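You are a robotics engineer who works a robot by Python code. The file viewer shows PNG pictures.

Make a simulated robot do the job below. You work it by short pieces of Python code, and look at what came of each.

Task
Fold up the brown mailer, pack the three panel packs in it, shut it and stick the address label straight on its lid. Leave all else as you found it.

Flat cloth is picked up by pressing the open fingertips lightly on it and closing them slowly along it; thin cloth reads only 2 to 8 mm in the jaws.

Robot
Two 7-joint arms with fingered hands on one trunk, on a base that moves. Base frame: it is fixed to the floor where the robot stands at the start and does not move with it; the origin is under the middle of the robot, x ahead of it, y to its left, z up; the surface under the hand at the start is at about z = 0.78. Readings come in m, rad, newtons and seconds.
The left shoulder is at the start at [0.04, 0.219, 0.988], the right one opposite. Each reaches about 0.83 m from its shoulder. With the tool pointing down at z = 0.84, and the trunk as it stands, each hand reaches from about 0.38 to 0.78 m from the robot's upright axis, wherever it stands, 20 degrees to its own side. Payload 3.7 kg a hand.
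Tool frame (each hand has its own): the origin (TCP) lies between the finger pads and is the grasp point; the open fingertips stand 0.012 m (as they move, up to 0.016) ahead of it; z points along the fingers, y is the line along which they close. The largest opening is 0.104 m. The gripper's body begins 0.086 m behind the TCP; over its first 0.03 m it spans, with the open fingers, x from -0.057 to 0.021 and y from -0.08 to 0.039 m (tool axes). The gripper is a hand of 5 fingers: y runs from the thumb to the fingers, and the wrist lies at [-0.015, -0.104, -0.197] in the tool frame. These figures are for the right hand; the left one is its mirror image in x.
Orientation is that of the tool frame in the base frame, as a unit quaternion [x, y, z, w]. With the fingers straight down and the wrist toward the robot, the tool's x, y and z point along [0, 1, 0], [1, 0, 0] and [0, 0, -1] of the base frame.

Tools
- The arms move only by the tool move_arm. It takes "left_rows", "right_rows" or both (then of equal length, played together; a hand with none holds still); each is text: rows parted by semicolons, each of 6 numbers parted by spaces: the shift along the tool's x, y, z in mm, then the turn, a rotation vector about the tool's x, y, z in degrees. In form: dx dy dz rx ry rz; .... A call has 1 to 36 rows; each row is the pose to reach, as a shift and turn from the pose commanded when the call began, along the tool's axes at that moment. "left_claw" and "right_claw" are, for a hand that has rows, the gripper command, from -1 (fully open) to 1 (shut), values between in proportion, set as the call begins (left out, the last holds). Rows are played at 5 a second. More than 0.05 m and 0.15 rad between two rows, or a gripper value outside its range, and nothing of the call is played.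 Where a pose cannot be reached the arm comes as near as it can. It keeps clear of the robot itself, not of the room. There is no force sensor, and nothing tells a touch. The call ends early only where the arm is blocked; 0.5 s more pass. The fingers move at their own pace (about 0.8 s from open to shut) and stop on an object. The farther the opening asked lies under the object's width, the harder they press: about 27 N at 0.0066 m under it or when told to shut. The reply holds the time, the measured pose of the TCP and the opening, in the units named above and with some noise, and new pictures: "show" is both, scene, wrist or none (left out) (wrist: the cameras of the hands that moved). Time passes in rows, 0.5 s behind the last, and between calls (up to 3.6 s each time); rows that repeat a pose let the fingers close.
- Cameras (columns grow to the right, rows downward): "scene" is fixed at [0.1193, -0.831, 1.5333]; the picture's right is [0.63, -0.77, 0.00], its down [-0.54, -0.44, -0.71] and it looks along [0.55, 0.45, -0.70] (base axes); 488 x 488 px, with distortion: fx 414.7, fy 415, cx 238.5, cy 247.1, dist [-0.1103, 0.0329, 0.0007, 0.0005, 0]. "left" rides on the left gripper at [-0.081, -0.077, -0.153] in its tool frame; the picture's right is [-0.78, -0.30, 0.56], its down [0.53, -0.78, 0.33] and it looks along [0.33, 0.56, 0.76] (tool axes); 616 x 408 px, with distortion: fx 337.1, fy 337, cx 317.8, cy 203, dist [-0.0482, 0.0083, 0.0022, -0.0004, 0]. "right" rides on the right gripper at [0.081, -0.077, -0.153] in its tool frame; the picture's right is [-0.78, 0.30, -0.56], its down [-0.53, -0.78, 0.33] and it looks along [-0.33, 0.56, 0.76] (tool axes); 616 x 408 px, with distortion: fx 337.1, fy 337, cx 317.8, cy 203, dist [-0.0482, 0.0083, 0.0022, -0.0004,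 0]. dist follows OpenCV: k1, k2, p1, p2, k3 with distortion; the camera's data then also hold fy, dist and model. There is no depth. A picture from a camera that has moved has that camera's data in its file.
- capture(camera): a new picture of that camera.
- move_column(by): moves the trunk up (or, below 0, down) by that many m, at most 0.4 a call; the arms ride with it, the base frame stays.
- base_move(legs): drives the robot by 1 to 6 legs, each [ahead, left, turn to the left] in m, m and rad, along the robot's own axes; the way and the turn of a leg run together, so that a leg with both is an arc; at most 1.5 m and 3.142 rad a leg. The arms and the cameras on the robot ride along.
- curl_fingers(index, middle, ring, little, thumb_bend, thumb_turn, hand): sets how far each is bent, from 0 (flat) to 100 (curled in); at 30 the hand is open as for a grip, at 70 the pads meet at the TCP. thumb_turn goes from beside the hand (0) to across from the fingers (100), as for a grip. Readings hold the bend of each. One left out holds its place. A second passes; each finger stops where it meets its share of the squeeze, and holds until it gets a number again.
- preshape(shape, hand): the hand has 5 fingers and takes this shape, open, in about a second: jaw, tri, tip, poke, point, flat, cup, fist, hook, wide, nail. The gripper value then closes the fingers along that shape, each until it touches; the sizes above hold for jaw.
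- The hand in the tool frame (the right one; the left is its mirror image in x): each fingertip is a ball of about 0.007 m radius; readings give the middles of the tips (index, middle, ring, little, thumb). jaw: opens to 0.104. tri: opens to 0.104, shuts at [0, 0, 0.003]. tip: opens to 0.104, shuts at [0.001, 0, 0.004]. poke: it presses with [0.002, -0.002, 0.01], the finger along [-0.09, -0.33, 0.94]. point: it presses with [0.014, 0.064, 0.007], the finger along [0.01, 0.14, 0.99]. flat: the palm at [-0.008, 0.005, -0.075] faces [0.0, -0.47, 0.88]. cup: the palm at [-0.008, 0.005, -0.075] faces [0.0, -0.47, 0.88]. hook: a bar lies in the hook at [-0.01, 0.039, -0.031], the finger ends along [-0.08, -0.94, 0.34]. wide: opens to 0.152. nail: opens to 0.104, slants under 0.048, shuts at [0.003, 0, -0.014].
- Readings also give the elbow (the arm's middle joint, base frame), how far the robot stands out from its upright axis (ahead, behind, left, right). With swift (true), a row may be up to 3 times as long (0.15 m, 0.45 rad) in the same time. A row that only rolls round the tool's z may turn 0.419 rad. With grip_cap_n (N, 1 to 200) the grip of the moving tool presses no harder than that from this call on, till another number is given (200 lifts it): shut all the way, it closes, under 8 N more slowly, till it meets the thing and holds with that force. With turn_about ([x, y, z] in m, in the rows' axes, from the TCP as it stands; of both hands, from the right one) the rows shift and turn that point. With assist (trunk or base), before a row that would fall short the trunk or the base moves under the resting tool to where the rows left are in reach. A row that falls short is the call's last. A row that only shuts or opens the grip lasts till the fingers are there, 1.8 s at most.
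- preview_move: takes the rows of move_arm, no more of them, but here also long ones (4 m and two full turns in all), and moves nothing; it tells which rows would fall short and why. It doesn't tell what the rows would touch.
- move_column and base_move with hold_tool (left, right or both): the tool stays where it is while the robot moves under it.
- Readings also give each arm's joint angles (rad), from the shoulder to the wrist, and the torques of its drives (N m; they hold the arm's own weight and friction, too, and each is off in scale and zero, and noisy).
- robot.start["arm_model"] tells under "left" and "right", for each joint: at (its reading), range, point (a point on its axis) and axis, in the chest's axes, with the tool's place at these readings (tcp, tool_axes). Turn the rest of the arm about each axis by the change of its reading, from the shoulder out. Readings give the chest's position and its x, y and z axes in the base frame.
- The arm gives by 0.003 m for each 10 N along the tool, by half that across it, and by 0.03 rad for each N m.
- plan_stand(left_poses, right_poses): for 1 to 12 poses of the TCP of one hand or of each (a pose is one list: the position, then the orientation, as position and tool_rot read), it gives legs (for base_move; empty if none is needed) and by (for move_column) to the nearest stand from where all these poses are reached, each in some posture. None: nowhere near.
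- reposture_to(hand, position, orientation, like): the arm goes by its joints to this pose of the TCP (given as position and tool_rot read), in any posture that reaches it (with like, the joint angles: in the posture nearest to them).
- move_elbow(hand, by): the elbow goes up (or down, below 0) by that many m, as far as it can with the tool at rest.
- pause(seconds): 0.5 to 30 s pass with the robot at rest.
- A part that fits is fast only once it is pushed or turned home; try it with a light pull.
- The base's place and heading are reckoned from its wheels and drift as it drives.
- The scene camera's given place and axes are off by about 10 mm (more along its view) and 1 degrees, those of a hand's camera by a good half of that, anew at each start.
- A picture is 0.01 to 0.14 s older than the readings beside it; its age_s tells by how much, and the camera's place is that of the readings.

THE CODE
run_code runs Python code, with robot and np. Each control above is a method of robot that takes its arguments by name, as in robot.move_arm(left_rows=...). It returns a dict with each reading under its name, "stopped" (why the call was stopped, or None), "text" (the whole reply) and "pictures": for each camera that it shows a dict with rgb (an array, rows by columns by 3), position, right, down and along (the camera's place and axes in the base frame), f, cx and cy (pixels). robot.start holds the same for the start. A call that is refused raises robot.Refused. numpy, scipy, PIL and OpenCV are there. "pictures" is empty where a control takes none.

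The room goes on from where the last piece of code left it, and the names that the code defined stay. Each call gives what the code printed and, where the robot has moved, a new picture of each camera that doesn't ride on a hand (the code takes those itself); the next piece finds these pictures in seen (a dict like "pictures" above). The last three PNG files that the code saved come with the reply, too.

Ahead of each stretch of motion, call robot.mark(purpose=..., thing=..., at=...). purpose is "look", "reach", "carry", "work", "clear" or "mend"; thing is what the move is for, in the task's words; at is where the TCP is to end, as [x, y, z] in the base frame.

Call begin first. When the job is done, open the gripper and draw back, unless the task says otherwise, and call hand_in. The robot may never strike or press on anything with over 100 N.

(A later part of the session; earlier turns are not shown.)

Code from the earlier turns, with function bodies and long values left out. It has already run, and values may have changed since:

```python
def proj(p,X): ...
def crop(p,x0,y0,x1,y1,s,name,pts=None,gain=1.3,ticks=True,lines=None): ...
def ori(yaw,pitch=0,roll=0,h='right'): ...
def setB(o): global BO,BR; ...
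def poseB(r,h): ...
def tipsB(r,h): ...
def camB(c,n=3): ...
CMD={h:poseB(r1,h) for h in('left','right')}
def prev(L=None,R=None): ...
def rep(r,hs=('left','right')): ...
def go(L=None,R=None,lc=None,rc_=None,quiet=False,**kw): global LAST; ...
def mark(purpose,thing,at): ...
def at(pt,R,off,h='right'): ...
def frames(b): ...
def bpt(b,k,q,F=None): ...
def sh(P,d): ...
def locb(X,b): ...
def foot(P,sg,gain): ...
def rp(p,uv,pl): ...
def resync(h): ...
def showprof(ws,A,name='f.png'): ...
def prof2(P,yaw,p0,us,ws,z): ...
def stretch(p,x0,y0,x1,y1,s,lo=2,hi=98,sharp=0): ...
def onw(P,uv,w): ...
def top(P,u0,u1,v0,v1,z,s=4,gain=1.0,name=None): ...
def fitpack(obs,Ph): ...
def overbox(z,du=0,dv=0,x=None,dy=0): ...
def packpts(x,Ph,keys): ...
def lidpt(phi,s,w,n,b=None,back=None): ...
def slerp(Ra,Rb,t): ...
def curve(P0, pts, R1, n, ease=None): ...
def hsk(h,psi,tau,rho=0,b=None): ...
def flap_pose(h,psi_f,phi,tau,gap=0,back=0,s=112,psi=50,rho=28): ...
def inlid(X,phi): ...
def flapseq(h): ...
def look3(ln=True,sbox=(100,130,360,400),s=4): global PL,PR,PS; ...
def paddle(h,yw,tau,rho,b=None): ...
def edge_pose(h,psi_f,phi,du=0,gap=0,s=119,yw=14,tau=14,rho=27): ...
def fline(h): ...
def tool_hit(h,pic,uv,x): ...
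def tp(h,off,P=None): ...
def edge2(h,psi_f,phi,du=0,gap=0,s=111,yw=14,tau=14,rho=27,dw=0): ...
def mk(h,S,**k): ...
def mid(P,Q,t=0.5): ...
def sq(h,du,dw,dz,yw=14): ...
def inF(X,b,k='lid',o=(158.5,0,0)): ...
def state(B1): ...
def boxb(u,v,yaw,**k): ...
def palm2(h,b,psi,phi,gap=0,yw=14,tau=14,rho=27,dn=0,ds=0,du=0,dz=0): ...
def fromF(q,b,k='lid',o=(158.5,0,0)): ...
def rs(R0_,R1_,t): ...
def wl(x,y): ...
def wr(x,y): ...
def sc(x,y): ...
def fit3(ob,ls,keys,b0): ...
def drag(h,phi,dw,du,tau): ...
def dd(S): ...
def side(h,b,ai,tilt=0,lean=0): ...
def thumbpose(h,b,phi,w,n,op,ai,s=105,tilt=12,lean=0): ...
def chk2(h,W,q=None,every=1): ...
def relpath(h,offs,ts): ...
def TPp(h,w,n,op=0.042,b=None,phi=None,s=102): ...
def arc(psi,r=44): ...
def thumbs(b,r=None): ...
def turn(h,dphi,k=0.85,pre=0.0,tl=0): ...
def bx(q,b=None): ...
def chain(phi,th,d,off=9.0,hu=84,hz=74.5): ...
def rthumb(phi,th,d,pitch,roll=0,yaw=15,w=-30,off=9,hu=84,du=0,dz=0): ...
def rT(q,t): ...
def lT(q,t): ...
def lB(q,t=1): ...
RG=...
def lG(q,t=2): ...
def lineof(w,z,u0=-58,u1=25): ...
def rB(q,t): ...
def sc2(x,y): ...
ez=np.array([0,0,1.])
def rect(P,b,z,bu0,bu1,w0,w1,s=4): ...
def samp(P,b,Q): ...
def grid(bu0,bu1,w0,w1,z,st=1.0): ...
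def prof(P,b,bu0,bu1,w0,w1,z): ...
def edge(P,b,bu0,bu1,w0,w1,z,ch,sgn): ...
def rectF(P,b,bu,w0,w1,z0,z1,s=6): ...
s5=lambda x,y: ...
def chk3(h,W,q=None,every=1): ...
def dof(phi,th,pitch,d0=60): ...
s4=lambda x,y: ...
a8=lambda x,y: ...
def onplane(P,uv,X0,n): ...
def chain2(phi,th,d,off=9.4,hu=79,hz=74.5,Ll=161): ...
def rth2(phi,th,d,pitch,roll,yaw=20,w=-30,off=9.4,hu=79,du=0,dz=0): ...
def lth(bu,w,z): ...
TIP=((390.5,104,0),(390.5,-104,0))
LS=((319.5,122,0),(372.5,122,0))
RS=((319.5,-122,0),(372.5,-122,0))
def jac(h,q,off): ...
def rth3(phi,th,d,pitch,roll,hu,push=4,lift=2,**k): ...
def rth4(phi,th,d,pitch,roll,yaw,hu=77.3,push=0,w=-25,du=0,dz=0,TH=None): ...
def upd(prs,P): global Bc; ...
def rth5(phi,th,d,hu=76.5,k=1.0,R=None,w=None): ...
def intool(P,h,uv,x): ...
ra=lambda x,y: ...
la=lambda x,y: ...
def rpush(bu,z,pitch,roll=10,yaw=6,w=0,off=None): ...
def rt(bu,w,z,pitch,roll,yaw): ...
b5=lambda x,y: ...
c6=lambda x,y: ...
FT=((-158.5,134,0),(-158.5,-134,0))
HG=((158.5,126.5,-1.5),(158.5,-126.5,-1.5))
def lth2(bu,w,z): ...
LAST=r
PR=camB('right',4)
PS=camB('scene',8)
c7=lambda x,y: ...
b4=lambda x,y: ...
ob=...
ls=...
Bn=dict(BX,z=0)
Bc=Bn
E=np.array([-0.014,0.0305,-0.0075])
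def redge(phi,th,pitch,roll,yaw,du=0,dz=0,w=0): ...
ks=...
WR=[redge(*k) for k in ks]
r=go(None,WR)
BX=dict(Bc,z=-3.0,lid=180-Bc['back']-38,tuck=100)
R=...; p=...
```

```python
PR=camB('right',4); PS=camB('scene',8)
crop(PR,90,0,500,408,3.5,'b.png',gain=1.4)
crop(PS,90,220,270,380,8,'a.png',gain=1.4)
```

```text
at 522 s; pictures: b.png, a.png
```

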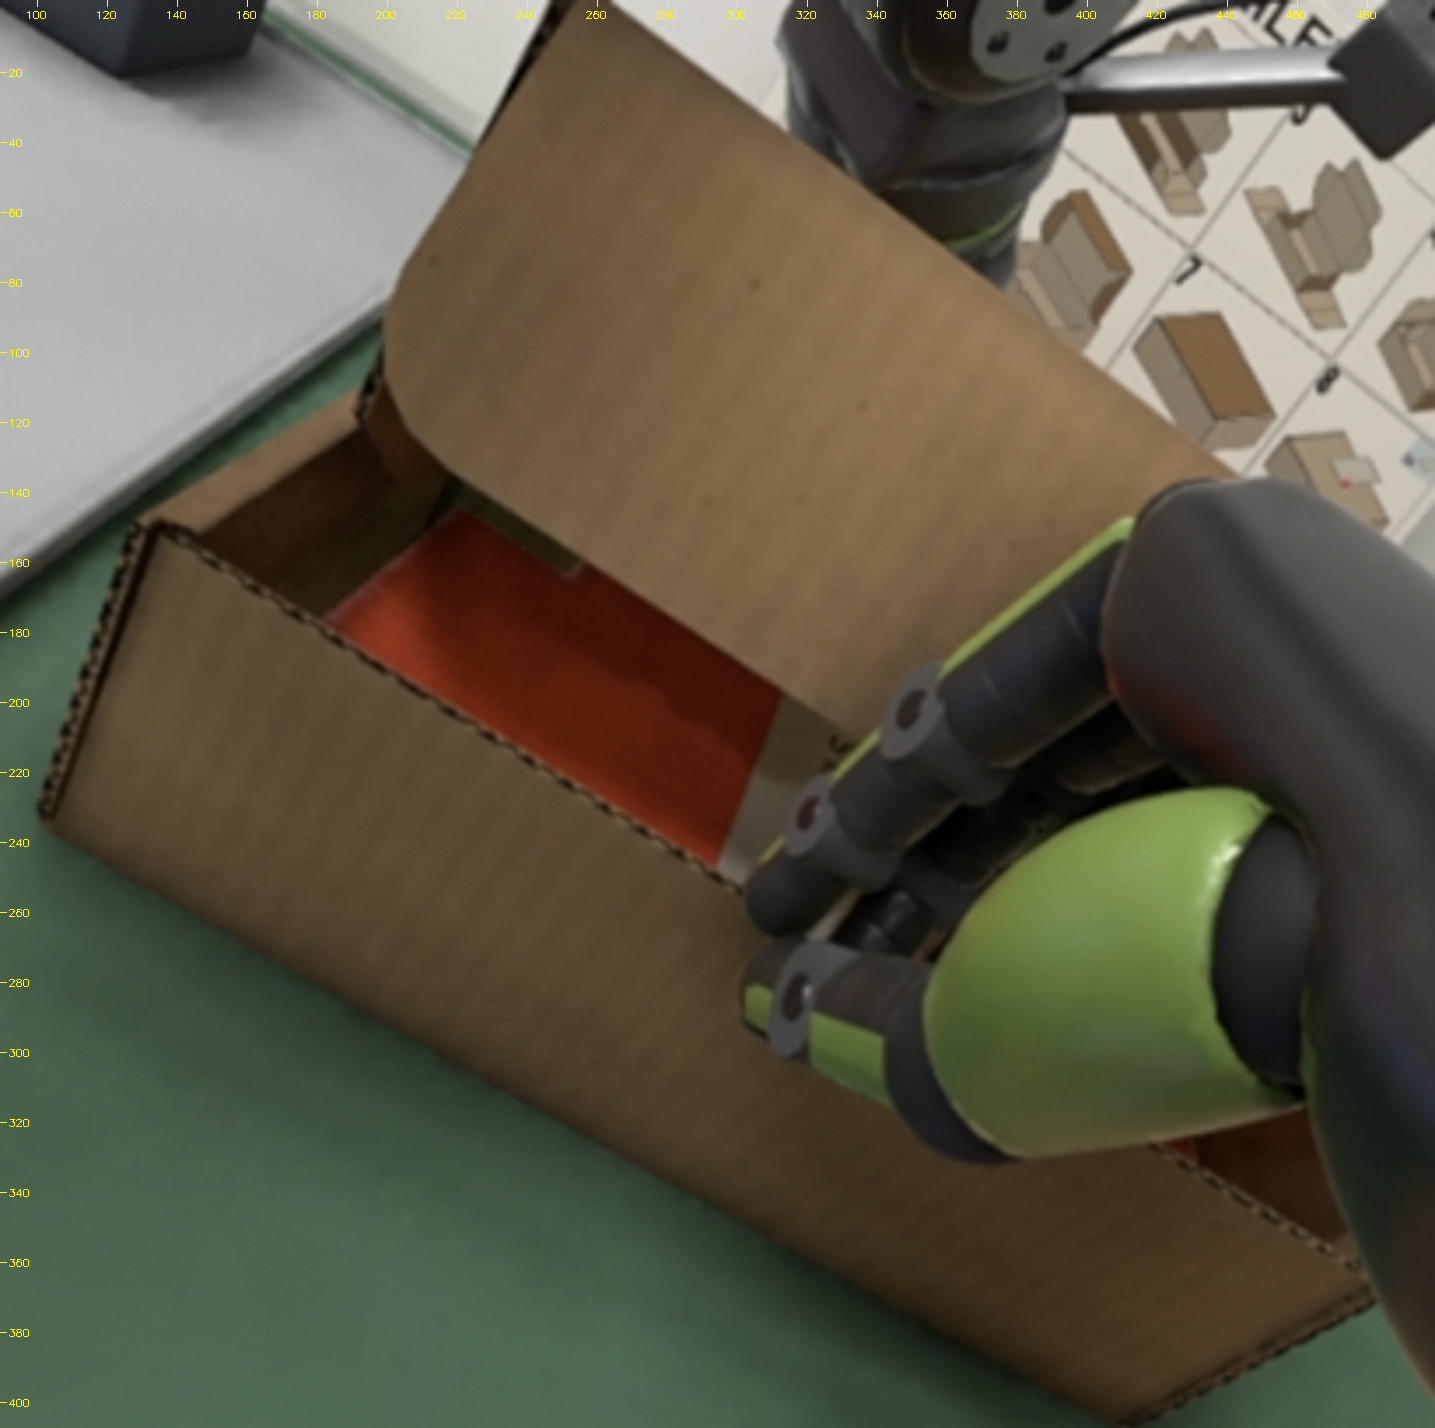

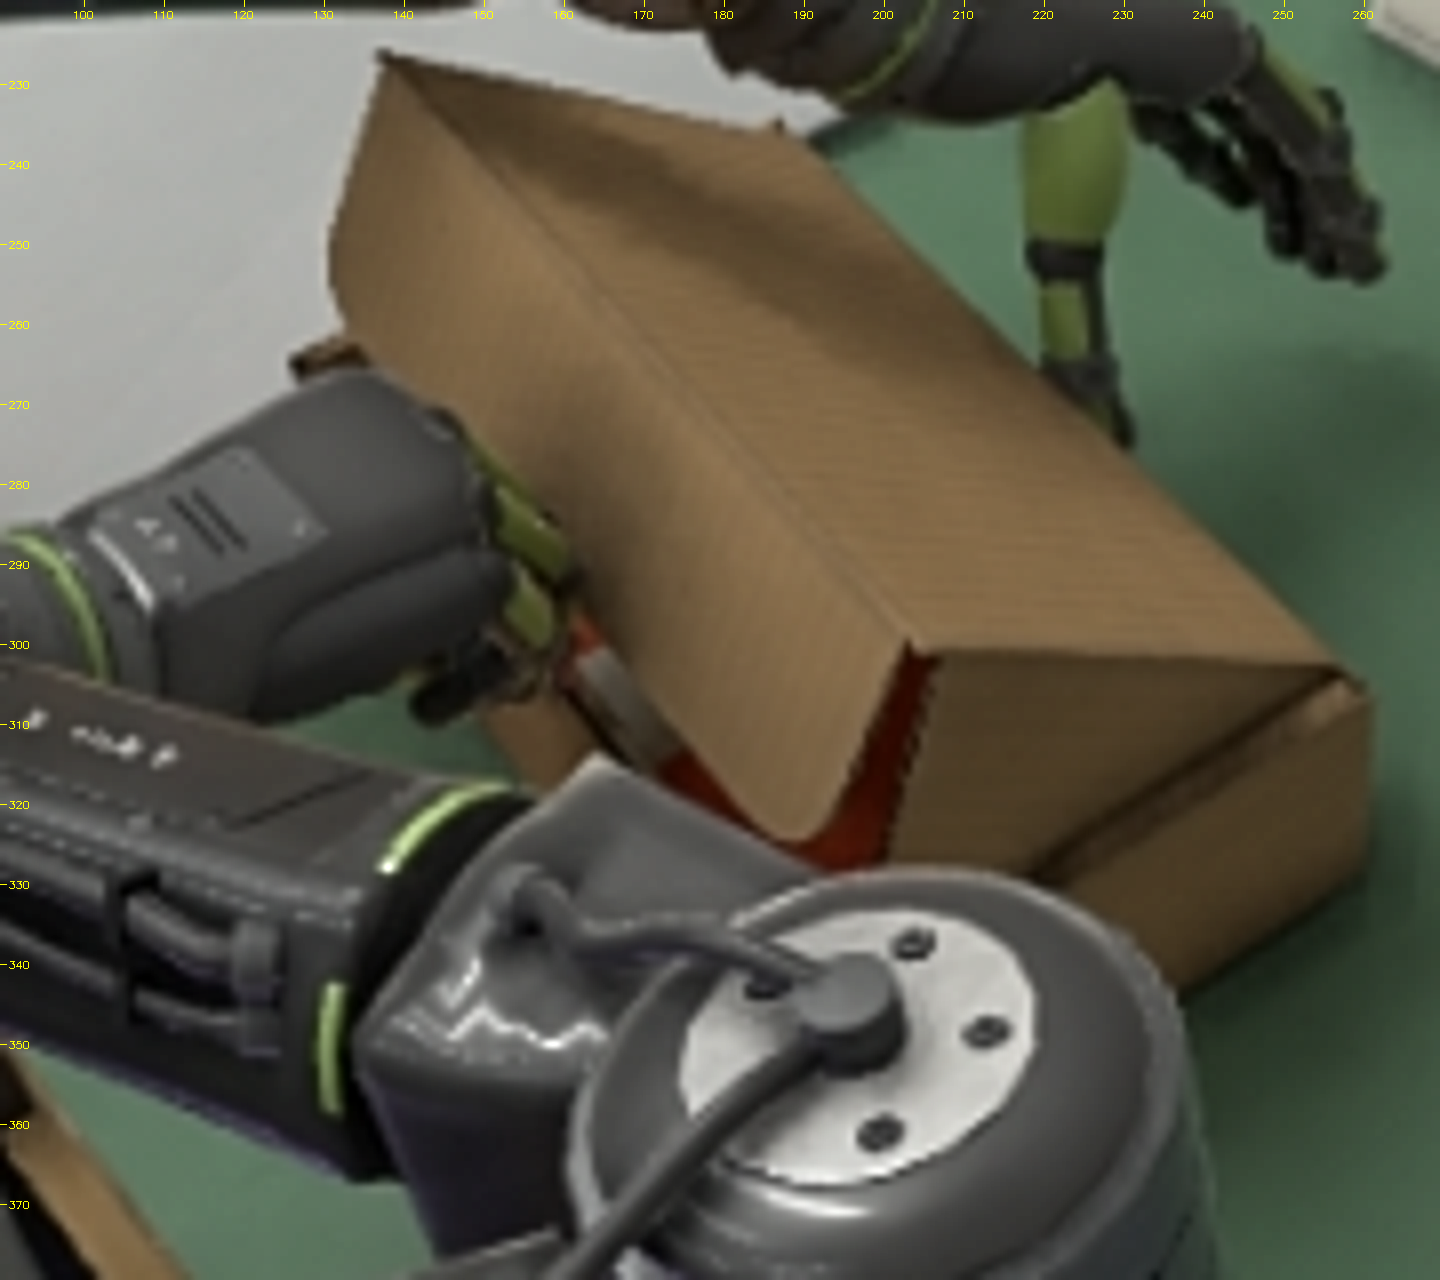

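```python
b3=lambda x,y:np.array([90+x/3.5,0+y/3.5])
CR=((319.5,126,-1.5),(319.5,-126,-1.5))
ob=[(PS,'lid',(319.5,-122,-1.5),a8(907,637)),(PS,'lid',(319.5,126.5,-1.5),a8(381,50)),(PR,'front',(-158.5,134,0),b3(160,526)),
    (PS,'base',(81.5,-140,79.5),a8(1375,695)),(PS,'base',(81.5,-140,-0.5),a8(1366,878)),(PS,'base',(81.8,140,78.5),a8(780,119)),(PR,'base',(-81.8,140,0),b3(42,818)),(PR,'base',(-81.8,140,78.5),b3(135,521)),(PR,'base',(-81.8,-140,0),b3(1128,1427)),(PS,'front',(-158.5,134,0),a8(295,362))]
ls=[(PS,'tuck',*TIP,a8(600,630)),(PS,'tuck',*TIP,a8(740,806)),(PS,'tuck',*RS,a8(855,765)),(PS,'tuck',*LS,a8(350,160)),
    (PR,'tuck',*TIP,b3(460,476)),(PR,'tuck',*TIP,b3(850,738)),(PR,'tuck',*LS,b3(440,212)),(PR,'front',*FT,b3(600,800)),(PR,'front',*FT,b3(1300,1228)),(PS,'lid',*HG,a8(1000,350)),(PR,'lid',*CR,b3(750,100)),(PR,'lid',*CR,b3(1150,410))]
BX=fit3(ob,ls,['u','v','yaw','front','back','lid','tuck'],BX)
print('phi',180-BX['back']-BX['lid'])
Bc=dict(BX,z=0)
tip=bpt(BX,'tuck',(390.5,0,0))[0]
print('tip',locb(tip,Bc),'crease',locb(bpt(BX,'lid',(319.5,0,0))[0],Bc),'hinge',locb(bpt(BX,'lid',(158.5,0,0))[0],Bc),'wall',locb(bpt(BX,'front',(-158.5,0,0))[0],Bc),'Lthumb',locb(tipsB(LAST,'left')[4],Bc))
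p,R=poseB(LAST,'right'); print('edge in tool',(R.T@(tip-p)*1000).round(1), 'tuck normal in tool',R.T@frames(BX)['tuck'][:3,2])
print([locb(t,Bc).round(1) for t in tipsB(LAST,'right')])
```

```text
{'u': 61.6, 'v': 131.6, 'yaw': -4.7, 'front': 90.4, 'back': 90.7, 'lid': 49.9, 'tuck': 104.6} res [-1.7, -0.8, -2.1, 0.2, 4.3, 3.6, -0.7, -0.0, -0.9, 0.2, -0.9, 0.1, -1.2, -0.2, 0.5, -0.2, -0.4, -0.7, 0.9, 0.8, -0.4, 0.2, -1.4, -0.5, 0.9, 2.2, 0.1, -0.0, -0.6, 0.6, -2.0, -0.6]
phi 39.39382406886219
tip [-74.747   0.    112.737] crease [-44.928   0.    177.172] hinge [79.494  0.    74.994] wall [-79.99    0.     74.998] Lthumb [94.903 -8.625 55.643]
edge in tool [-14.3  30.9 -10.4] tuck normal in tool [-0.159  0.664  0.731]
[array([-97.1,  20.7,  90.4]), array([-98.3,   3.6,  88.3]), array([-94.9, -13. ,  90.8]), array([-120.9,  -25. ,  112.7]), array([-108.5,   13.8,   86. ])]
at 522 s; pictures: none, as the robot has not moved
```

```python
K=np.array([-0.014,0.034,-0.030])
ERR=(poseB(LAST,'right')[0]-CMD['right'][0])*1000; print(ERR)
def rk(phi,th,d,pitch,roll=7,yaw=5,du=2.0,dz=1.5,w=0):
    T=chain2(phi,th,d,10.8,79.5,75)[0]
    return at(bx((T[0]+du,w,T[1]+dz)),ori(Bc['yaw']+yaw-0.5,pitch,roll,'right'),K,'right')
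print('now K',locb(tp('right',K,CMD['right']),Bc), chain2(39.4,104.6,54.4,10.8,79.5,75)[0])
WR=[rk(39,107.5,54.4,21,du=1.2,w=2),rk(36.5,109.3,52.8,15,du=1.6,w=2),rk(33.5,110,51.2,9,w=2),rk(30.7,110,50,4,w=2)]
for P in WR: print(locb(tp('right',K,P),Bc).round(1))
mark('work','mailer lid (tuck it in)',WR[-1][0]*1000)
r=go(None,WR); rep(r,['left'])
PR=camB('right',4); PS=camB('scene',8)
crop(PR,90,0,500,408,3.5,'b.png',gain=1.4)
crop(PS,90,220,270,380,8,'a.png',gain=1.4)
p,R=poseB(LAST,'right'); print(((tipsB(LAST,'right')-p)@R*1000).round(1).tolist())
```

```text
[-1.058 -0.531 -1.687]
now K [-78.152  -1.864 133.357] [-77.532 132.339]
[-74.4   2.  131.2]
[-74.3   2.  125. ]
[-75.2   2.  118.1]
[-76.8   2.  111.6]
right p [-47.1 158.4  80.1] err [-0.4  0.8 -1.1] [-0.2 -0.2 -0.2] open 0.0 q [ 1.56  0.18 -1.65  1.98  0.8  -1.58  1.86] elb [-124. -173.  286.]
   tips [[-43.7, 165.4, 76.7], [-46.0, 148.1, 77.1], [-44.2, 131.6, 77.2], [-64.8, 121.4, 120.3], [-56.4, 159.4, 76.4]] tq [14.   0.4  6.  -1.3 -1.1 -0.3  0.1]
left p [204.6 120.1  56.6] err [ 0.3  1.  -0.6] [-0.   0.3 -0.1] open 0.0834 q [ 1.35  0.37 -1.38  1.11  1.12 -0.81  1.04] elb [-139.  403.  232.]
   tips [[254.3, 114.6, 55.7], [252.3, 130.8, 48.0], [253.6, 146.9, 43.3], [252.4, 167.2, 49.9], [156.3, 115.6, 55.5]] tq [17.4 -1.   3.5  2.7  0.3  0.3 -0.2]
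[[6.5, 3.1, 4.5], [-10.6, 0.9, 1.9], [-27.0, 2.8, 0.0], [-32.0, -14.5, -45.5], [0.6, -9.6, 3.1]]
at 523 s; pictures: scene, b.png, a.png
```

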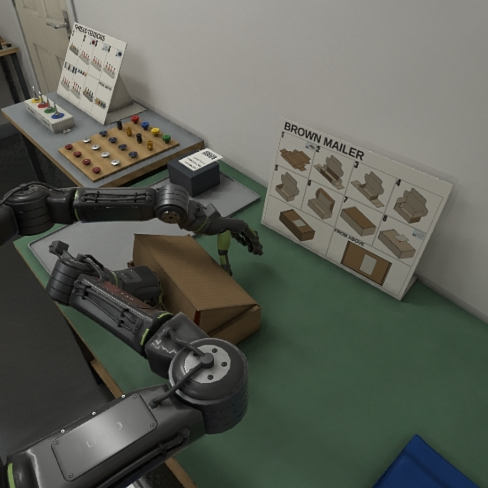

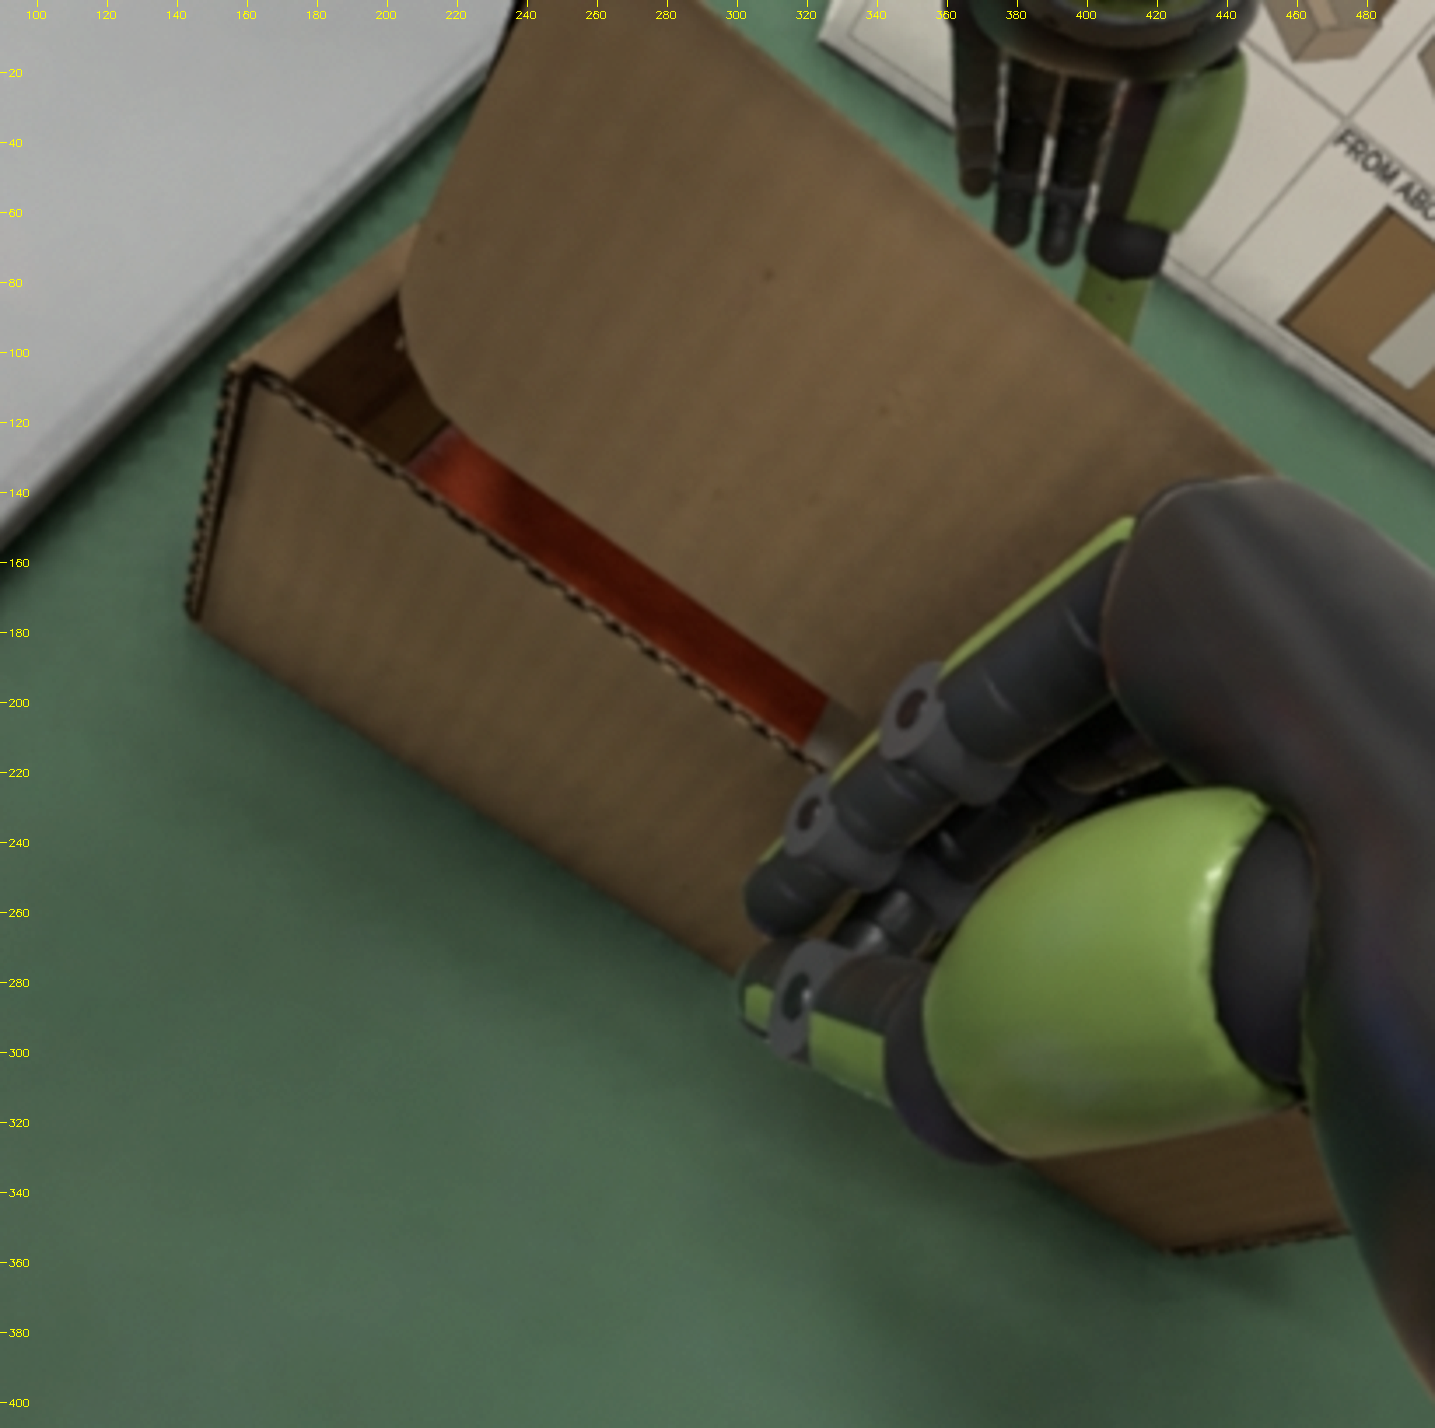

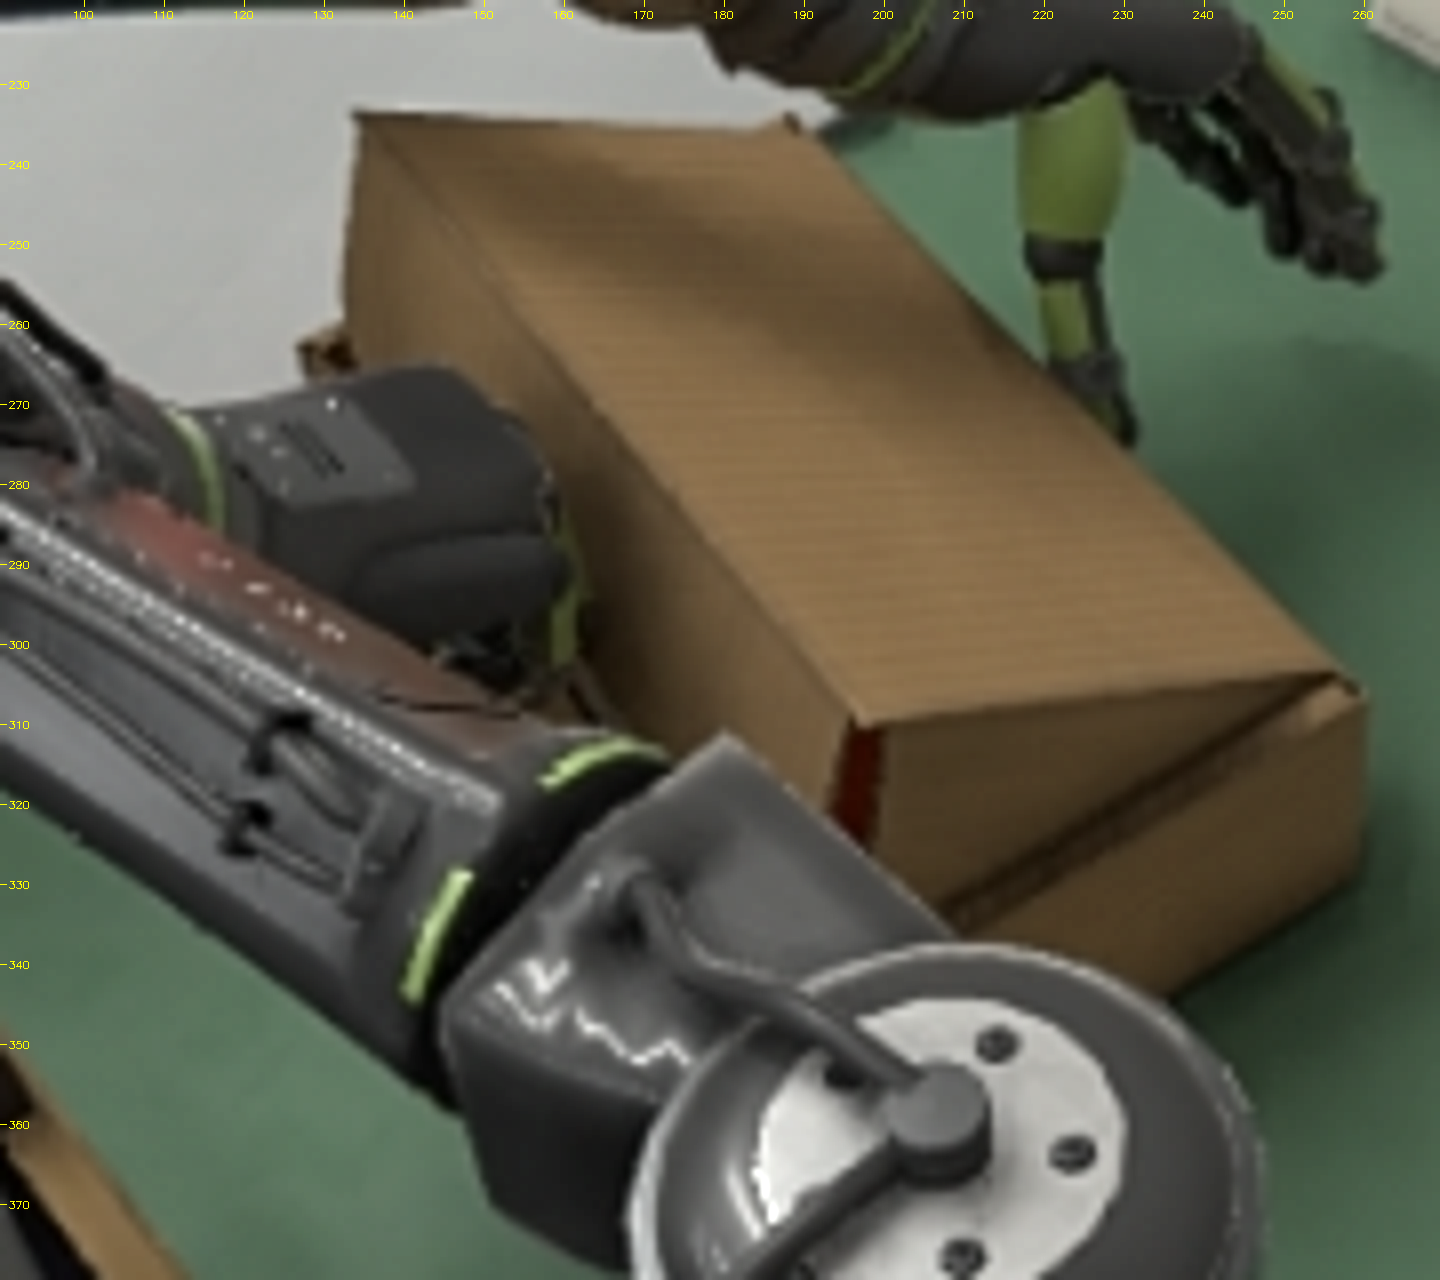

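```python
ob=[(PS,'lid',(319.5,-122,-1.5),a8(852,712)),(PS,'lid',(319.5,126.5,-1.5),a8(355,111)),(PR,'front',(-158.5,134,0),b3(252,372)),
    (PS,'base',(81.5,-140,79.5),a8(1369,700)),(PS,'base',(81.5,-140,-0.5),a8(1360,880)),(PS,'base',(81.8,140,78.5),a8(790,114)),(PR,'base',(-81.8,140,0),b3(187,615)),(PR,'base',(-81.8,140,78.5),b3(229,368)),(PR,'base',(-81.8,-140,0),b3(1172,1256)),(PS,'front',(-158.5,134,0),a8(305,350))]
ls=[(PS,'tuck',*RS,a8(833,808)),(PS,'tuck',*LS,a8(346,240)),
    (PR,'tuck',*TIP,b3(470,436)),(PR,'tuck',*TIP,b3(860,720)),(PR,'tuck',*LS,b3(440,180)),(PR,'front',*FT,b3(500,547)),(PR,'front',*FT,b3(800,750)),(PS,'lid',*HG,a8(1000,345)),(PR,'lid',*CR,b3(750,42)),(PR,'lid',*CR,b3(1200,405))]
BX=fit3(ob,ls,['u','v','yaw','front','back','lid','tuck'],BX)
print('phi',180-BX['back']-BX['lid'])
Bn=dict(BX,z=0)
tip=bpt(BX,'tuck',(390.5,0,0))[0]
print('tip',locb(tip,Bn),'crease',locb(bpt(BX,'lid',(319.5,0,0))[0],Bn),'hinge',locb(bpt(BX,'lid',(158.5,0,0))[0],Bn),'wall',locb(bpt(BX,'front',(-158.5,0,0))[0],Bn),'Lthumb',locb(tipsB(LAST,'left')[4],Bn))
print('K in tuck',inF(tp('right',K),BX,'tuck',(319.5,0,0)).round(1),locb(tp('right',K),Bn))
```

```text
{'u': 63.6, 'v': 133.8, 'yaw': -6.0, 'front': 90.8, 'back': 88.2, 'lid': 60.3, 'tuck': 101.1} res [-0.2, -2.1, -0.1, -1.0, 5.0, 3.5, -0.7, -0.4, -0.8, 0.2, -0.5, -0.2, -0.4, -0.3, 0.0, -0.2, -0.7, -0.5, 1.0, 0.2, -2.1, -1.1, -0.4, 0.9, 0.3, 0.4, -1.2, 2.3, 0.4, -2.0]
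phi 31.488434529604568
tip [-79.048  -0.     92.483] crease [-54.371  -0.    159.057] hinge [82.921 -0.    74.962] wall [-79.478   0.     74.993] Lthumb [94.081 -8.364 55.513]
K in tuck [54.  -1.5 -6.5] [-79.229  -1.461 110.702]
at 523 s; pictures: none, as the robot has not moved
```

```python
Bc=Bn
Kc=locb(tp('right',K,CMD['right']),Bc); T0=chain2(31.5,101.1,54,6.5,82.9,75)[0]; OFFK=np.array([Kc[0]-T0[0],Kc[2]-T0[1]]); print(OFFK)
Rk=CMD['right'][1]
def rk2(phi,th,d,du=0):
    T=chain2(phi,th,d,6.5,82.9,75)[0]+OFFK
    return at(bx((T[0]+du,Kc[1],T[1])),Rk,K,'right')
WR=[rk2(31,105,54,0.7),rk2(29.3,107,53.8,1.2),rk2(27.3,107.2,53.6,1.2),rk2(25.3,107,53.3,1.2),rk2(23.3,106.3,53,1.0)]
for P in WR: print(locb(tp('right',K,P),Bc).round(1))
mark('work','mailer lid (tuck it in)',WR[-1][0]*1000)
r=go(None,WR); rep(r,['left'])
PR=camB('right',4); PS=camB('scene',8)
crop(PR,90,0,500,408,3.5,'b.png',gain=1.4)
crop(PS,90,220,270,380,8,'a.png',gain=1.4)
p,R=poseB(LAST,'right'); print(((tipsB(LAST,'right')-p)@R*1000).round(1).tolist())
```

```text
[0.7   0.797]
[-74.8  -2.2 108.6]
[-73.4  -2.2 103.4]
[-74.1  -2.2  98. ]
[-74.9  -2.2  92.8]
[-76.2  -2.2  87.7]
right p [-44.4 157.9  57.3] err [-0.1  0.6  0.1] [-0.3 -0.7 -0.3] open 0.0 q [ 1.51  0.18 -1.68  1.96  0.74 -1.56  1.87] elb [-125. -169.  271.]
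   tips [[-40.9, 164.8, 53.9], [-44.8, 147.3, 53.9], [-44.0, 131.4, 55.8], [-62.5, 120.9, 97.5], [-53.7, 158.9, 53.6]] tq [13.   0.7  4.4 -2.  -1.2 -0.2  0.1]
left p [205.7 117.9  57.2] err [ 1.4 -1.1 -0. ] [-0.   0.2  0.1] open 0.0864 q [ 1.35  0.36 -1.38  1.1   1.12 -0.81  1.04] elb [-140.  397.  233.]
   tips [[255.4, 112.6, 56.4], [253.4, 128.8, 48.7], [254.6, 144.9, 44.0], [253.4, 165.2, 50.6], [156.0, 113.4, 55.0]] tq [17.  -1.   3.4  2.6  0.5  0.2 -0.2]
[[6.5, 3.1, 4.5], [-10.9, -0.6, 2.2], [-26.5, 0.4, -1.5], [-32.0, -14.5, -45.5], [0.6, -9.6, 3.1]]
at 525 s; pictures: scene, b.png, a.png
```

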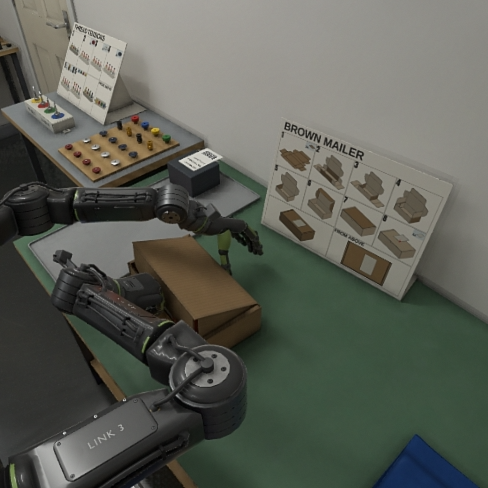

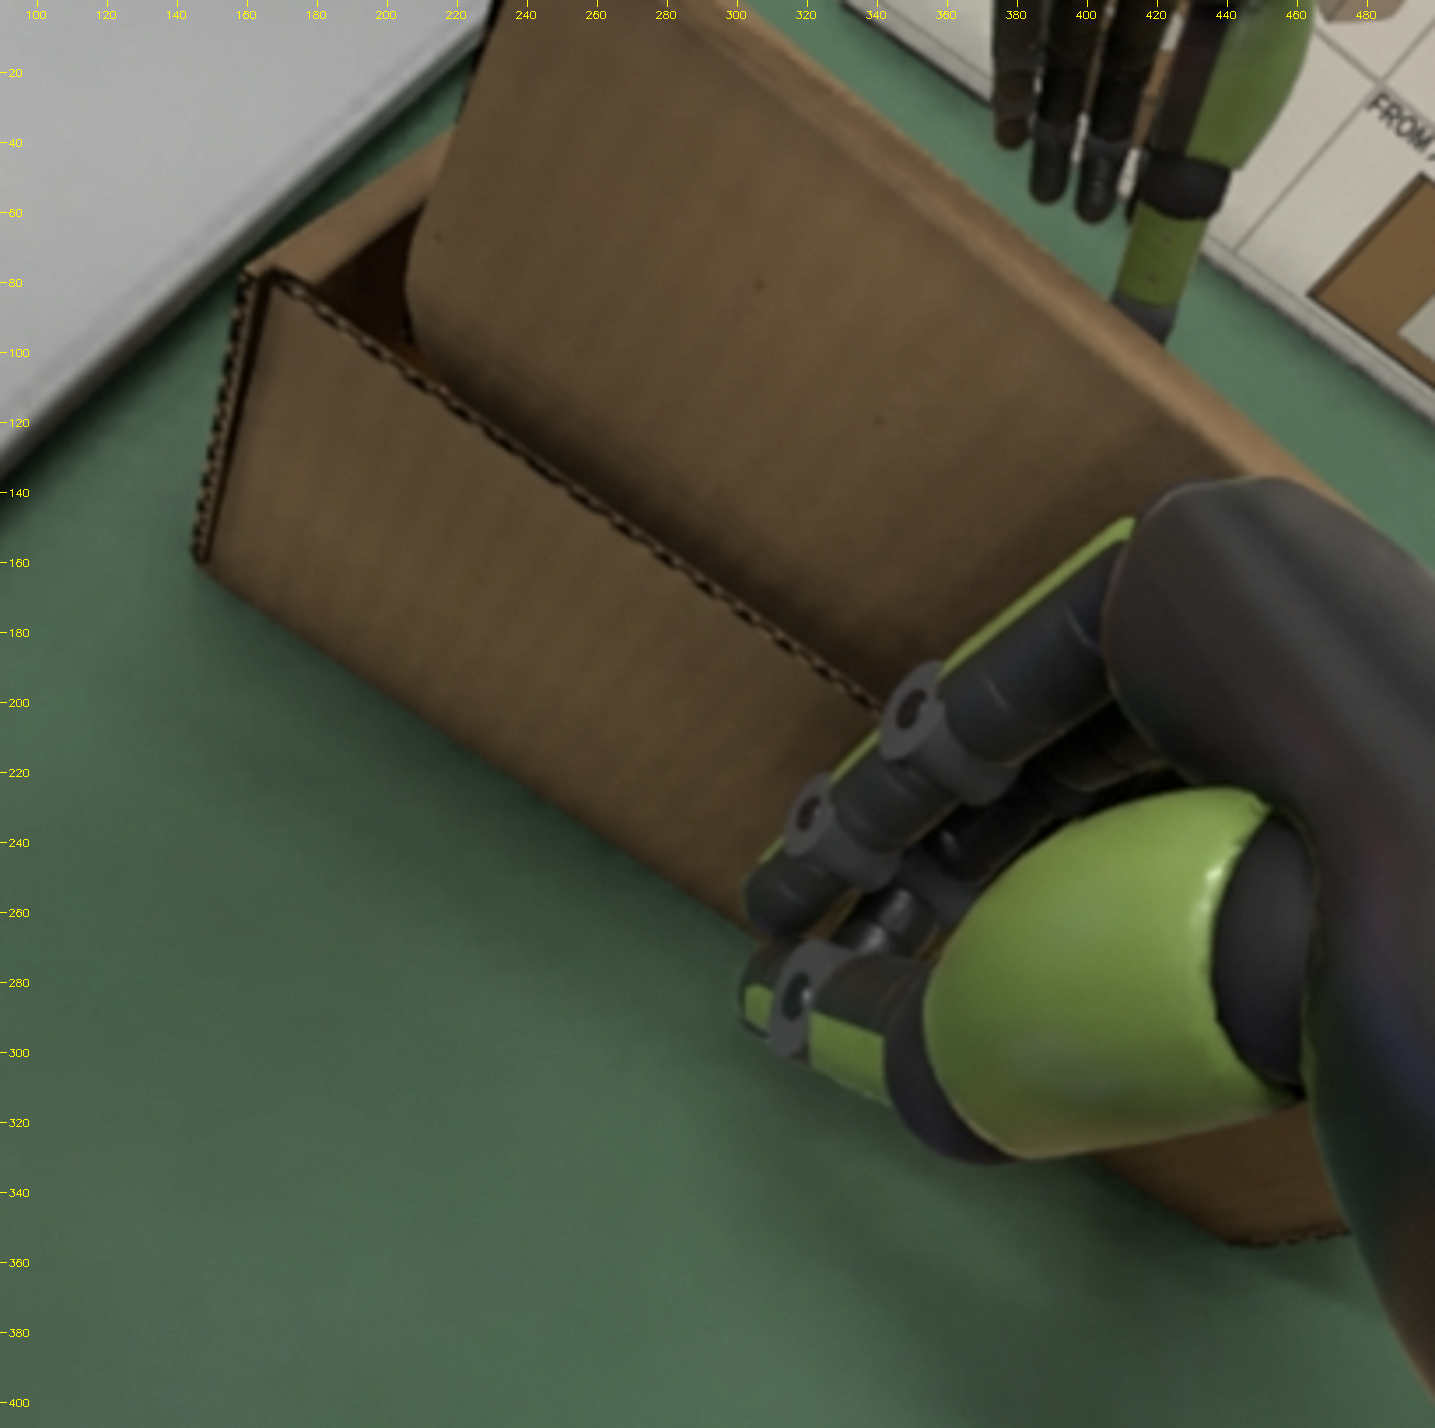

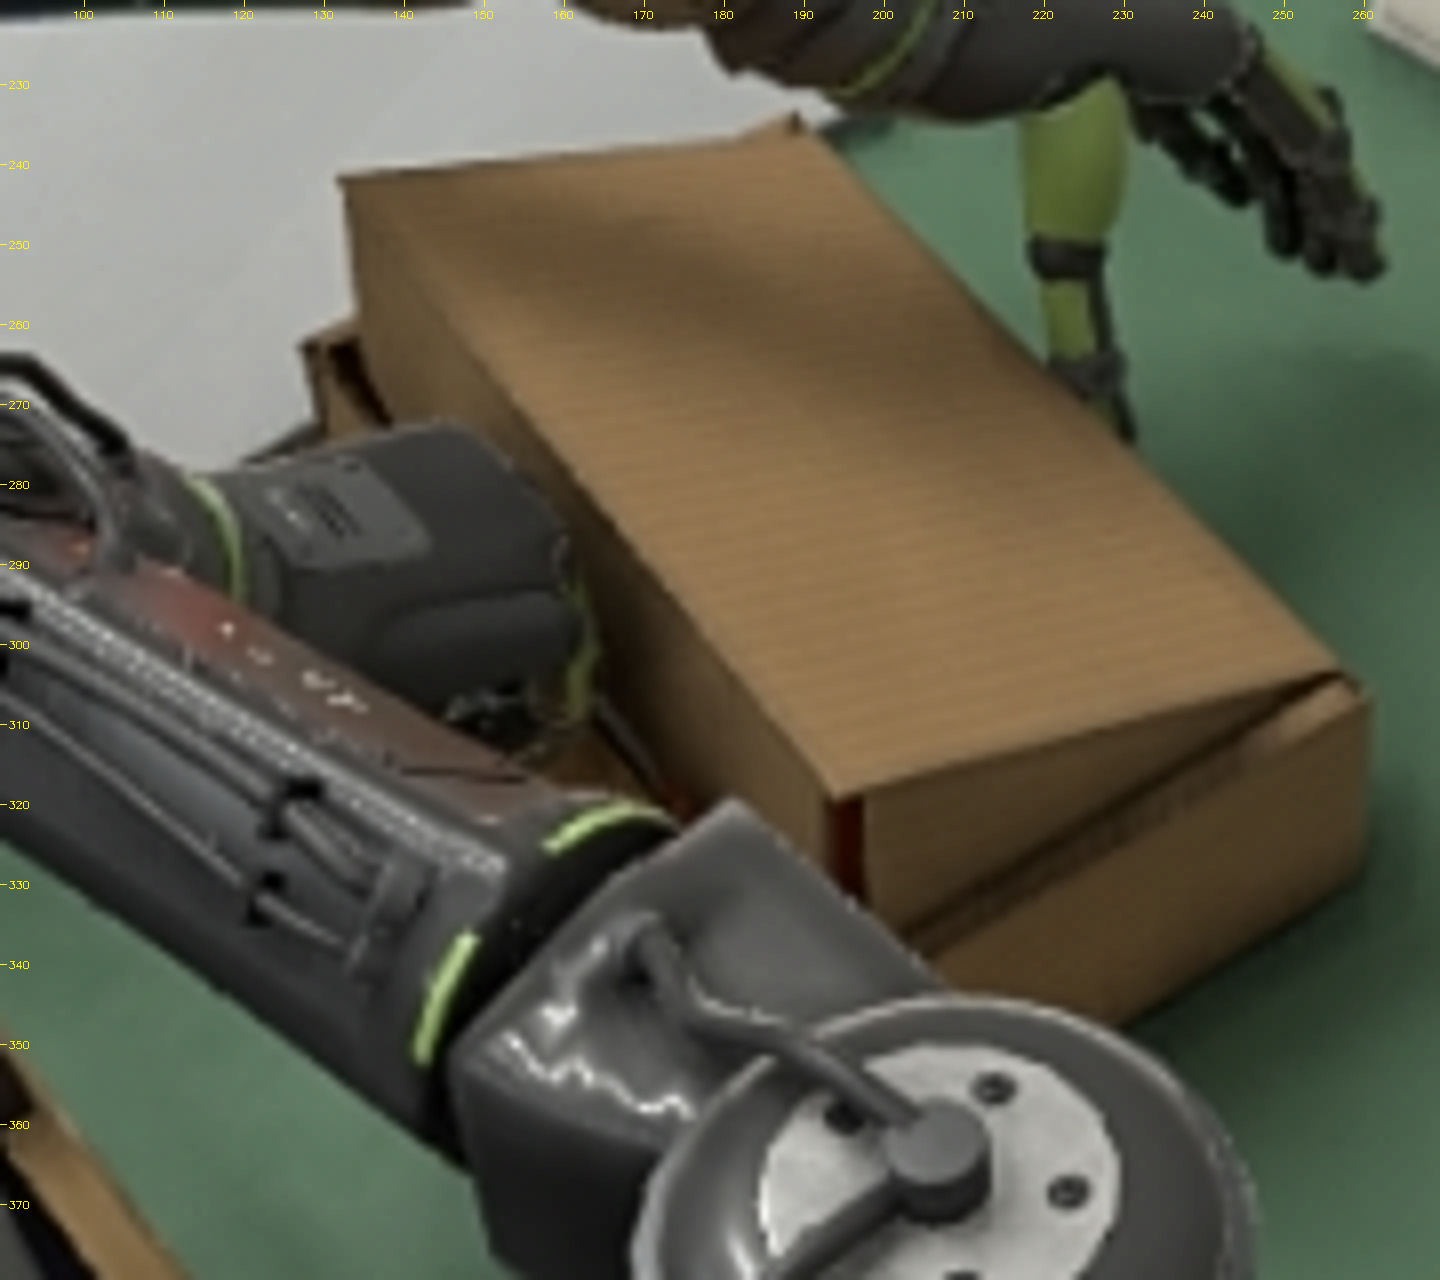

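```python
ob=[(PS,'lid',(319.5,-122,-1.5),a8(832,792)),(PS,'lid',(319.5,126.5,-1.5),a8(339,177)),(PR,'front',(-158.5,134,0),b3(272,274)),
    (PS,'base',(81.5,-140,79.5),a8(1374,698)),(PS,'base',(81.5,-140,-0.5),a8(1363,876)),(PS,'base',(81.8,140,78.5),a8(795,112)),(PR,'base',(-81.8,140,0),b3(195,556)),(PR,'base',(-81.8,140,78.5),b3(243,275)),(PR,'base',(-81.8,-140,0),b3(1237,1246)),(PS,'front',(-158.5,134,0),a8(312,350)),
    (PR,'tuck',(385.5,117,-1.5),b3(406,300))]
ls=[(PS,'tuck',*RS,a8(829,870)),(PS,'tuck',*LS,a8(354,290)),(PS,'tuck',*TIP,a8(660,775)),
    (PR,'tuck',*LS,b3(440,170)),(PR,'front',*FT,b3(500,440)),(PR,'front',*FT,b3(850,690)),(PS,'lid',*HG,a8(1000,340)),(PR,'lid',*CR,b3(750,75)),(PR,'lid',*CR,b3(1200,435))]
BX=fit3(ob,ls,['u','v','yaw','front','back','lid','tuck'],dict(BX,lid=68,tuck=106))
print('phi',180-BX['back']-BX['lid'])
Bn=dict(BX,z=0)
tip=bpt(BX,'tuck',(390.5,0,0))[0]
print('tip',locb(tip,Bn),'crease',locb(bpt(BX,'lid',(319.5,0,0))[0],Bn),'hinge',locb(bpt(BX,'lid',(158.5,0,0))[0],Bn),'wall',locb(bpt(BX,'front',(-158.5,0,0))[0],Bn),'Lthumb',locb(tipsB(LAST,'left')[4],Bn))
print('K in tuck',inF(tp('right',K),BX,'tuck',(319.5,0,0)).round(1),locb(tp('right',K),Bn))
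print(locb(PR['position'],Bn),locb(PS['position'],Bn))
```

```text
{'u': 64.5, 'v': 133.1, 'yaw': -6.1, 'front': 90.7, 'back': 88.7, 'lid': 67.4, 'tuck': 109.1} res [-1.5, -2.7, -0.6, -0.8, 4.1, 3.7, -0.8, -0.2, -0.7, 0.7, -0.5, -0.0, -1.4, 0.1, 0.0, -2.3, -2.5, -1.3, 0.6, 0.1, 0.7, 9.6, -1.1, 0.1, 1.4, -0.1, -0.1, -0.4, 1.9, 1.7, -1.1]
phi 23.853571594628463
tip [-70.898   0.     69.332] crease [-65.035   0.    140.09 ] hinge [82.213  0.    74.981] wall [-79.522   0.     74.994] Lthumb [93.01  -9.875 54.983]
K in tuck [52.8 -1.2 -8.4] [-77.791  -1.17   88.214]
[-209.578   66.455  214.862] [-266.588 -538.391  741.27 ]
at 525 s; pictures: none, as the robot has not moved
```

```python
Bc=Bn
P0=CMD['right']; yw=np.radians(Bc['yaw']); eu=np.array([np.cos(yw),np.sin(yw),0]); ew=np.array([-np.sin(yw),np.cos(yw),0])
TT=np.array([0.0006,-0.0096,0.0031])
def rtop(phi,s,off=9.3,pitch=8,roll=6,yaw=6,w=0):
    f=np.radians(phi); q=np.array([82.2,75])+s*np.array([-np.cos(f),np.sin(f)])+off*np.array([np.sin(f),np.cos(f)])
    return at(bx((q[0],w,q[1])),ori(Bc['yaw']+yaw,pitch,roll,'right'),TT,'right')
Ph=rtop(22.5,143,18)
print(locb(tp('right',TT,P0),Bc),locb(tp('right',TT,Ph),Bc))
W=[sh(P0,-eu*3-ez*3),sh(P0,-eu*6.5-ez*4.5),sh(P0,-eu*14-ez*2)]
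Rm_=Ph[1]
def tt(bu,z,t): return at(bx((bu,8-8*t,z)),rs(P0[1],Rm_,t),TT,'right')
W+=[tt(-137,72,0.15),tt(-134,104,0.3),tt(-122,136,0.5),tt(-100,159,0.7),tt(-72,165,0.9),tt(-50,157,1),Ph]
for P in W: print(locb(tp('right',TT,P),Bc).round(0),locb(tp('right',K,P),Bc).round(0),locb(tp('right',(-0.011,0.003,0.004),P),Bc).round(0))
chk2('right',W,every=3)
```

```text
[-120.217   12.462   53.628] [-43.026   0.    146.354]
[-123.   13.   51.] [-80.  -1.  85.] [-109.    3.   49.]
[-127.   13.   49.] [-84.  -1.  83.] [-113.    3.   48.]
[-134.   14.   52.] [-91.  -0.  86.] [-120.    4.   50.]
[-137.    7.   72.] [-94.  -7. 107.] [-123.   -3.   71.]
[-134.    6.  104.] [-92.  -8. 139.] [-120.   -4.  103.]
[-122.    4.  136.] [-80. -10. 172.] [-108.   -6.  135.]
[-100.    2.  159.] [-59. -12. 195.] [-86.  -8. 158.]
[-72.   1. 165.] [-31. -13. 202.] [-58.  -9. 165.]
[-50.   0. 157.] [-10. -14. 194.] [-36. -10. 157.]
[-43.   0. 146.] [ -3. -14. 184.] [-29. -10. 146.]
  [-58. 160.  55.] [ 1.5   0.17 -1.69  1.99  0.73 -1.57  1.89] e 0.0002 m 0.43 elb [-123. -166.  270.]
  [-47. 149. 140.] [ 1.65  0.21 -1.54  2.02  0.9  -1.64  1.8 ] e 0.0000 m 0.36 elb [-125. -178.  319.]
  [ 24. 138. 161.] [ 1.67  0.25 -1.53  1.82  0.9  -1.51  1.61] e 0.0000 m 0.50 elb [-128. -190.  327.]
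  [ 31. 137. 151.] [ 1.65  0.25 -1.55  1.8   0.87 -1.49  1.6 ] e 0.0000 m 0.52 elb [-127. -191.  321.]
 max step 0.08
at 525 s; pictures: none, as the robot has not moved
```

```python
print(LAST['robot x, y, heading'],LAST['chest position'],LAST['stands out'],LAST['trunk travel left (down, up)'])
print(BO,BR); print(RG)
PSf=camB('scene',4); crop(PSf,0,300,244,488,6,'a.png',gain=1.8)
```

```text
[-0.0227, -0.3361, -0.15] [-0.0223, -0.3342, 1.0778] [0.755, 0.391, 0.387, 0.315] [-0.313, 0.159]
[ 0.436 -0.488  0.784] [[ 0.99   0.138  0.   ]
 [-0.138  0.99   0.   ]
 [ 0.     0.     1.   ]]
[[-1.152  2.967]
 [-0.401  2.566]
 [-2.566  2.566]
 [ 0.035  2.513]
 [-2.862  2.862]
 [-2.007  2.007]
 [-3.002  3.002]]
at 525 s; pictures: a.png
```

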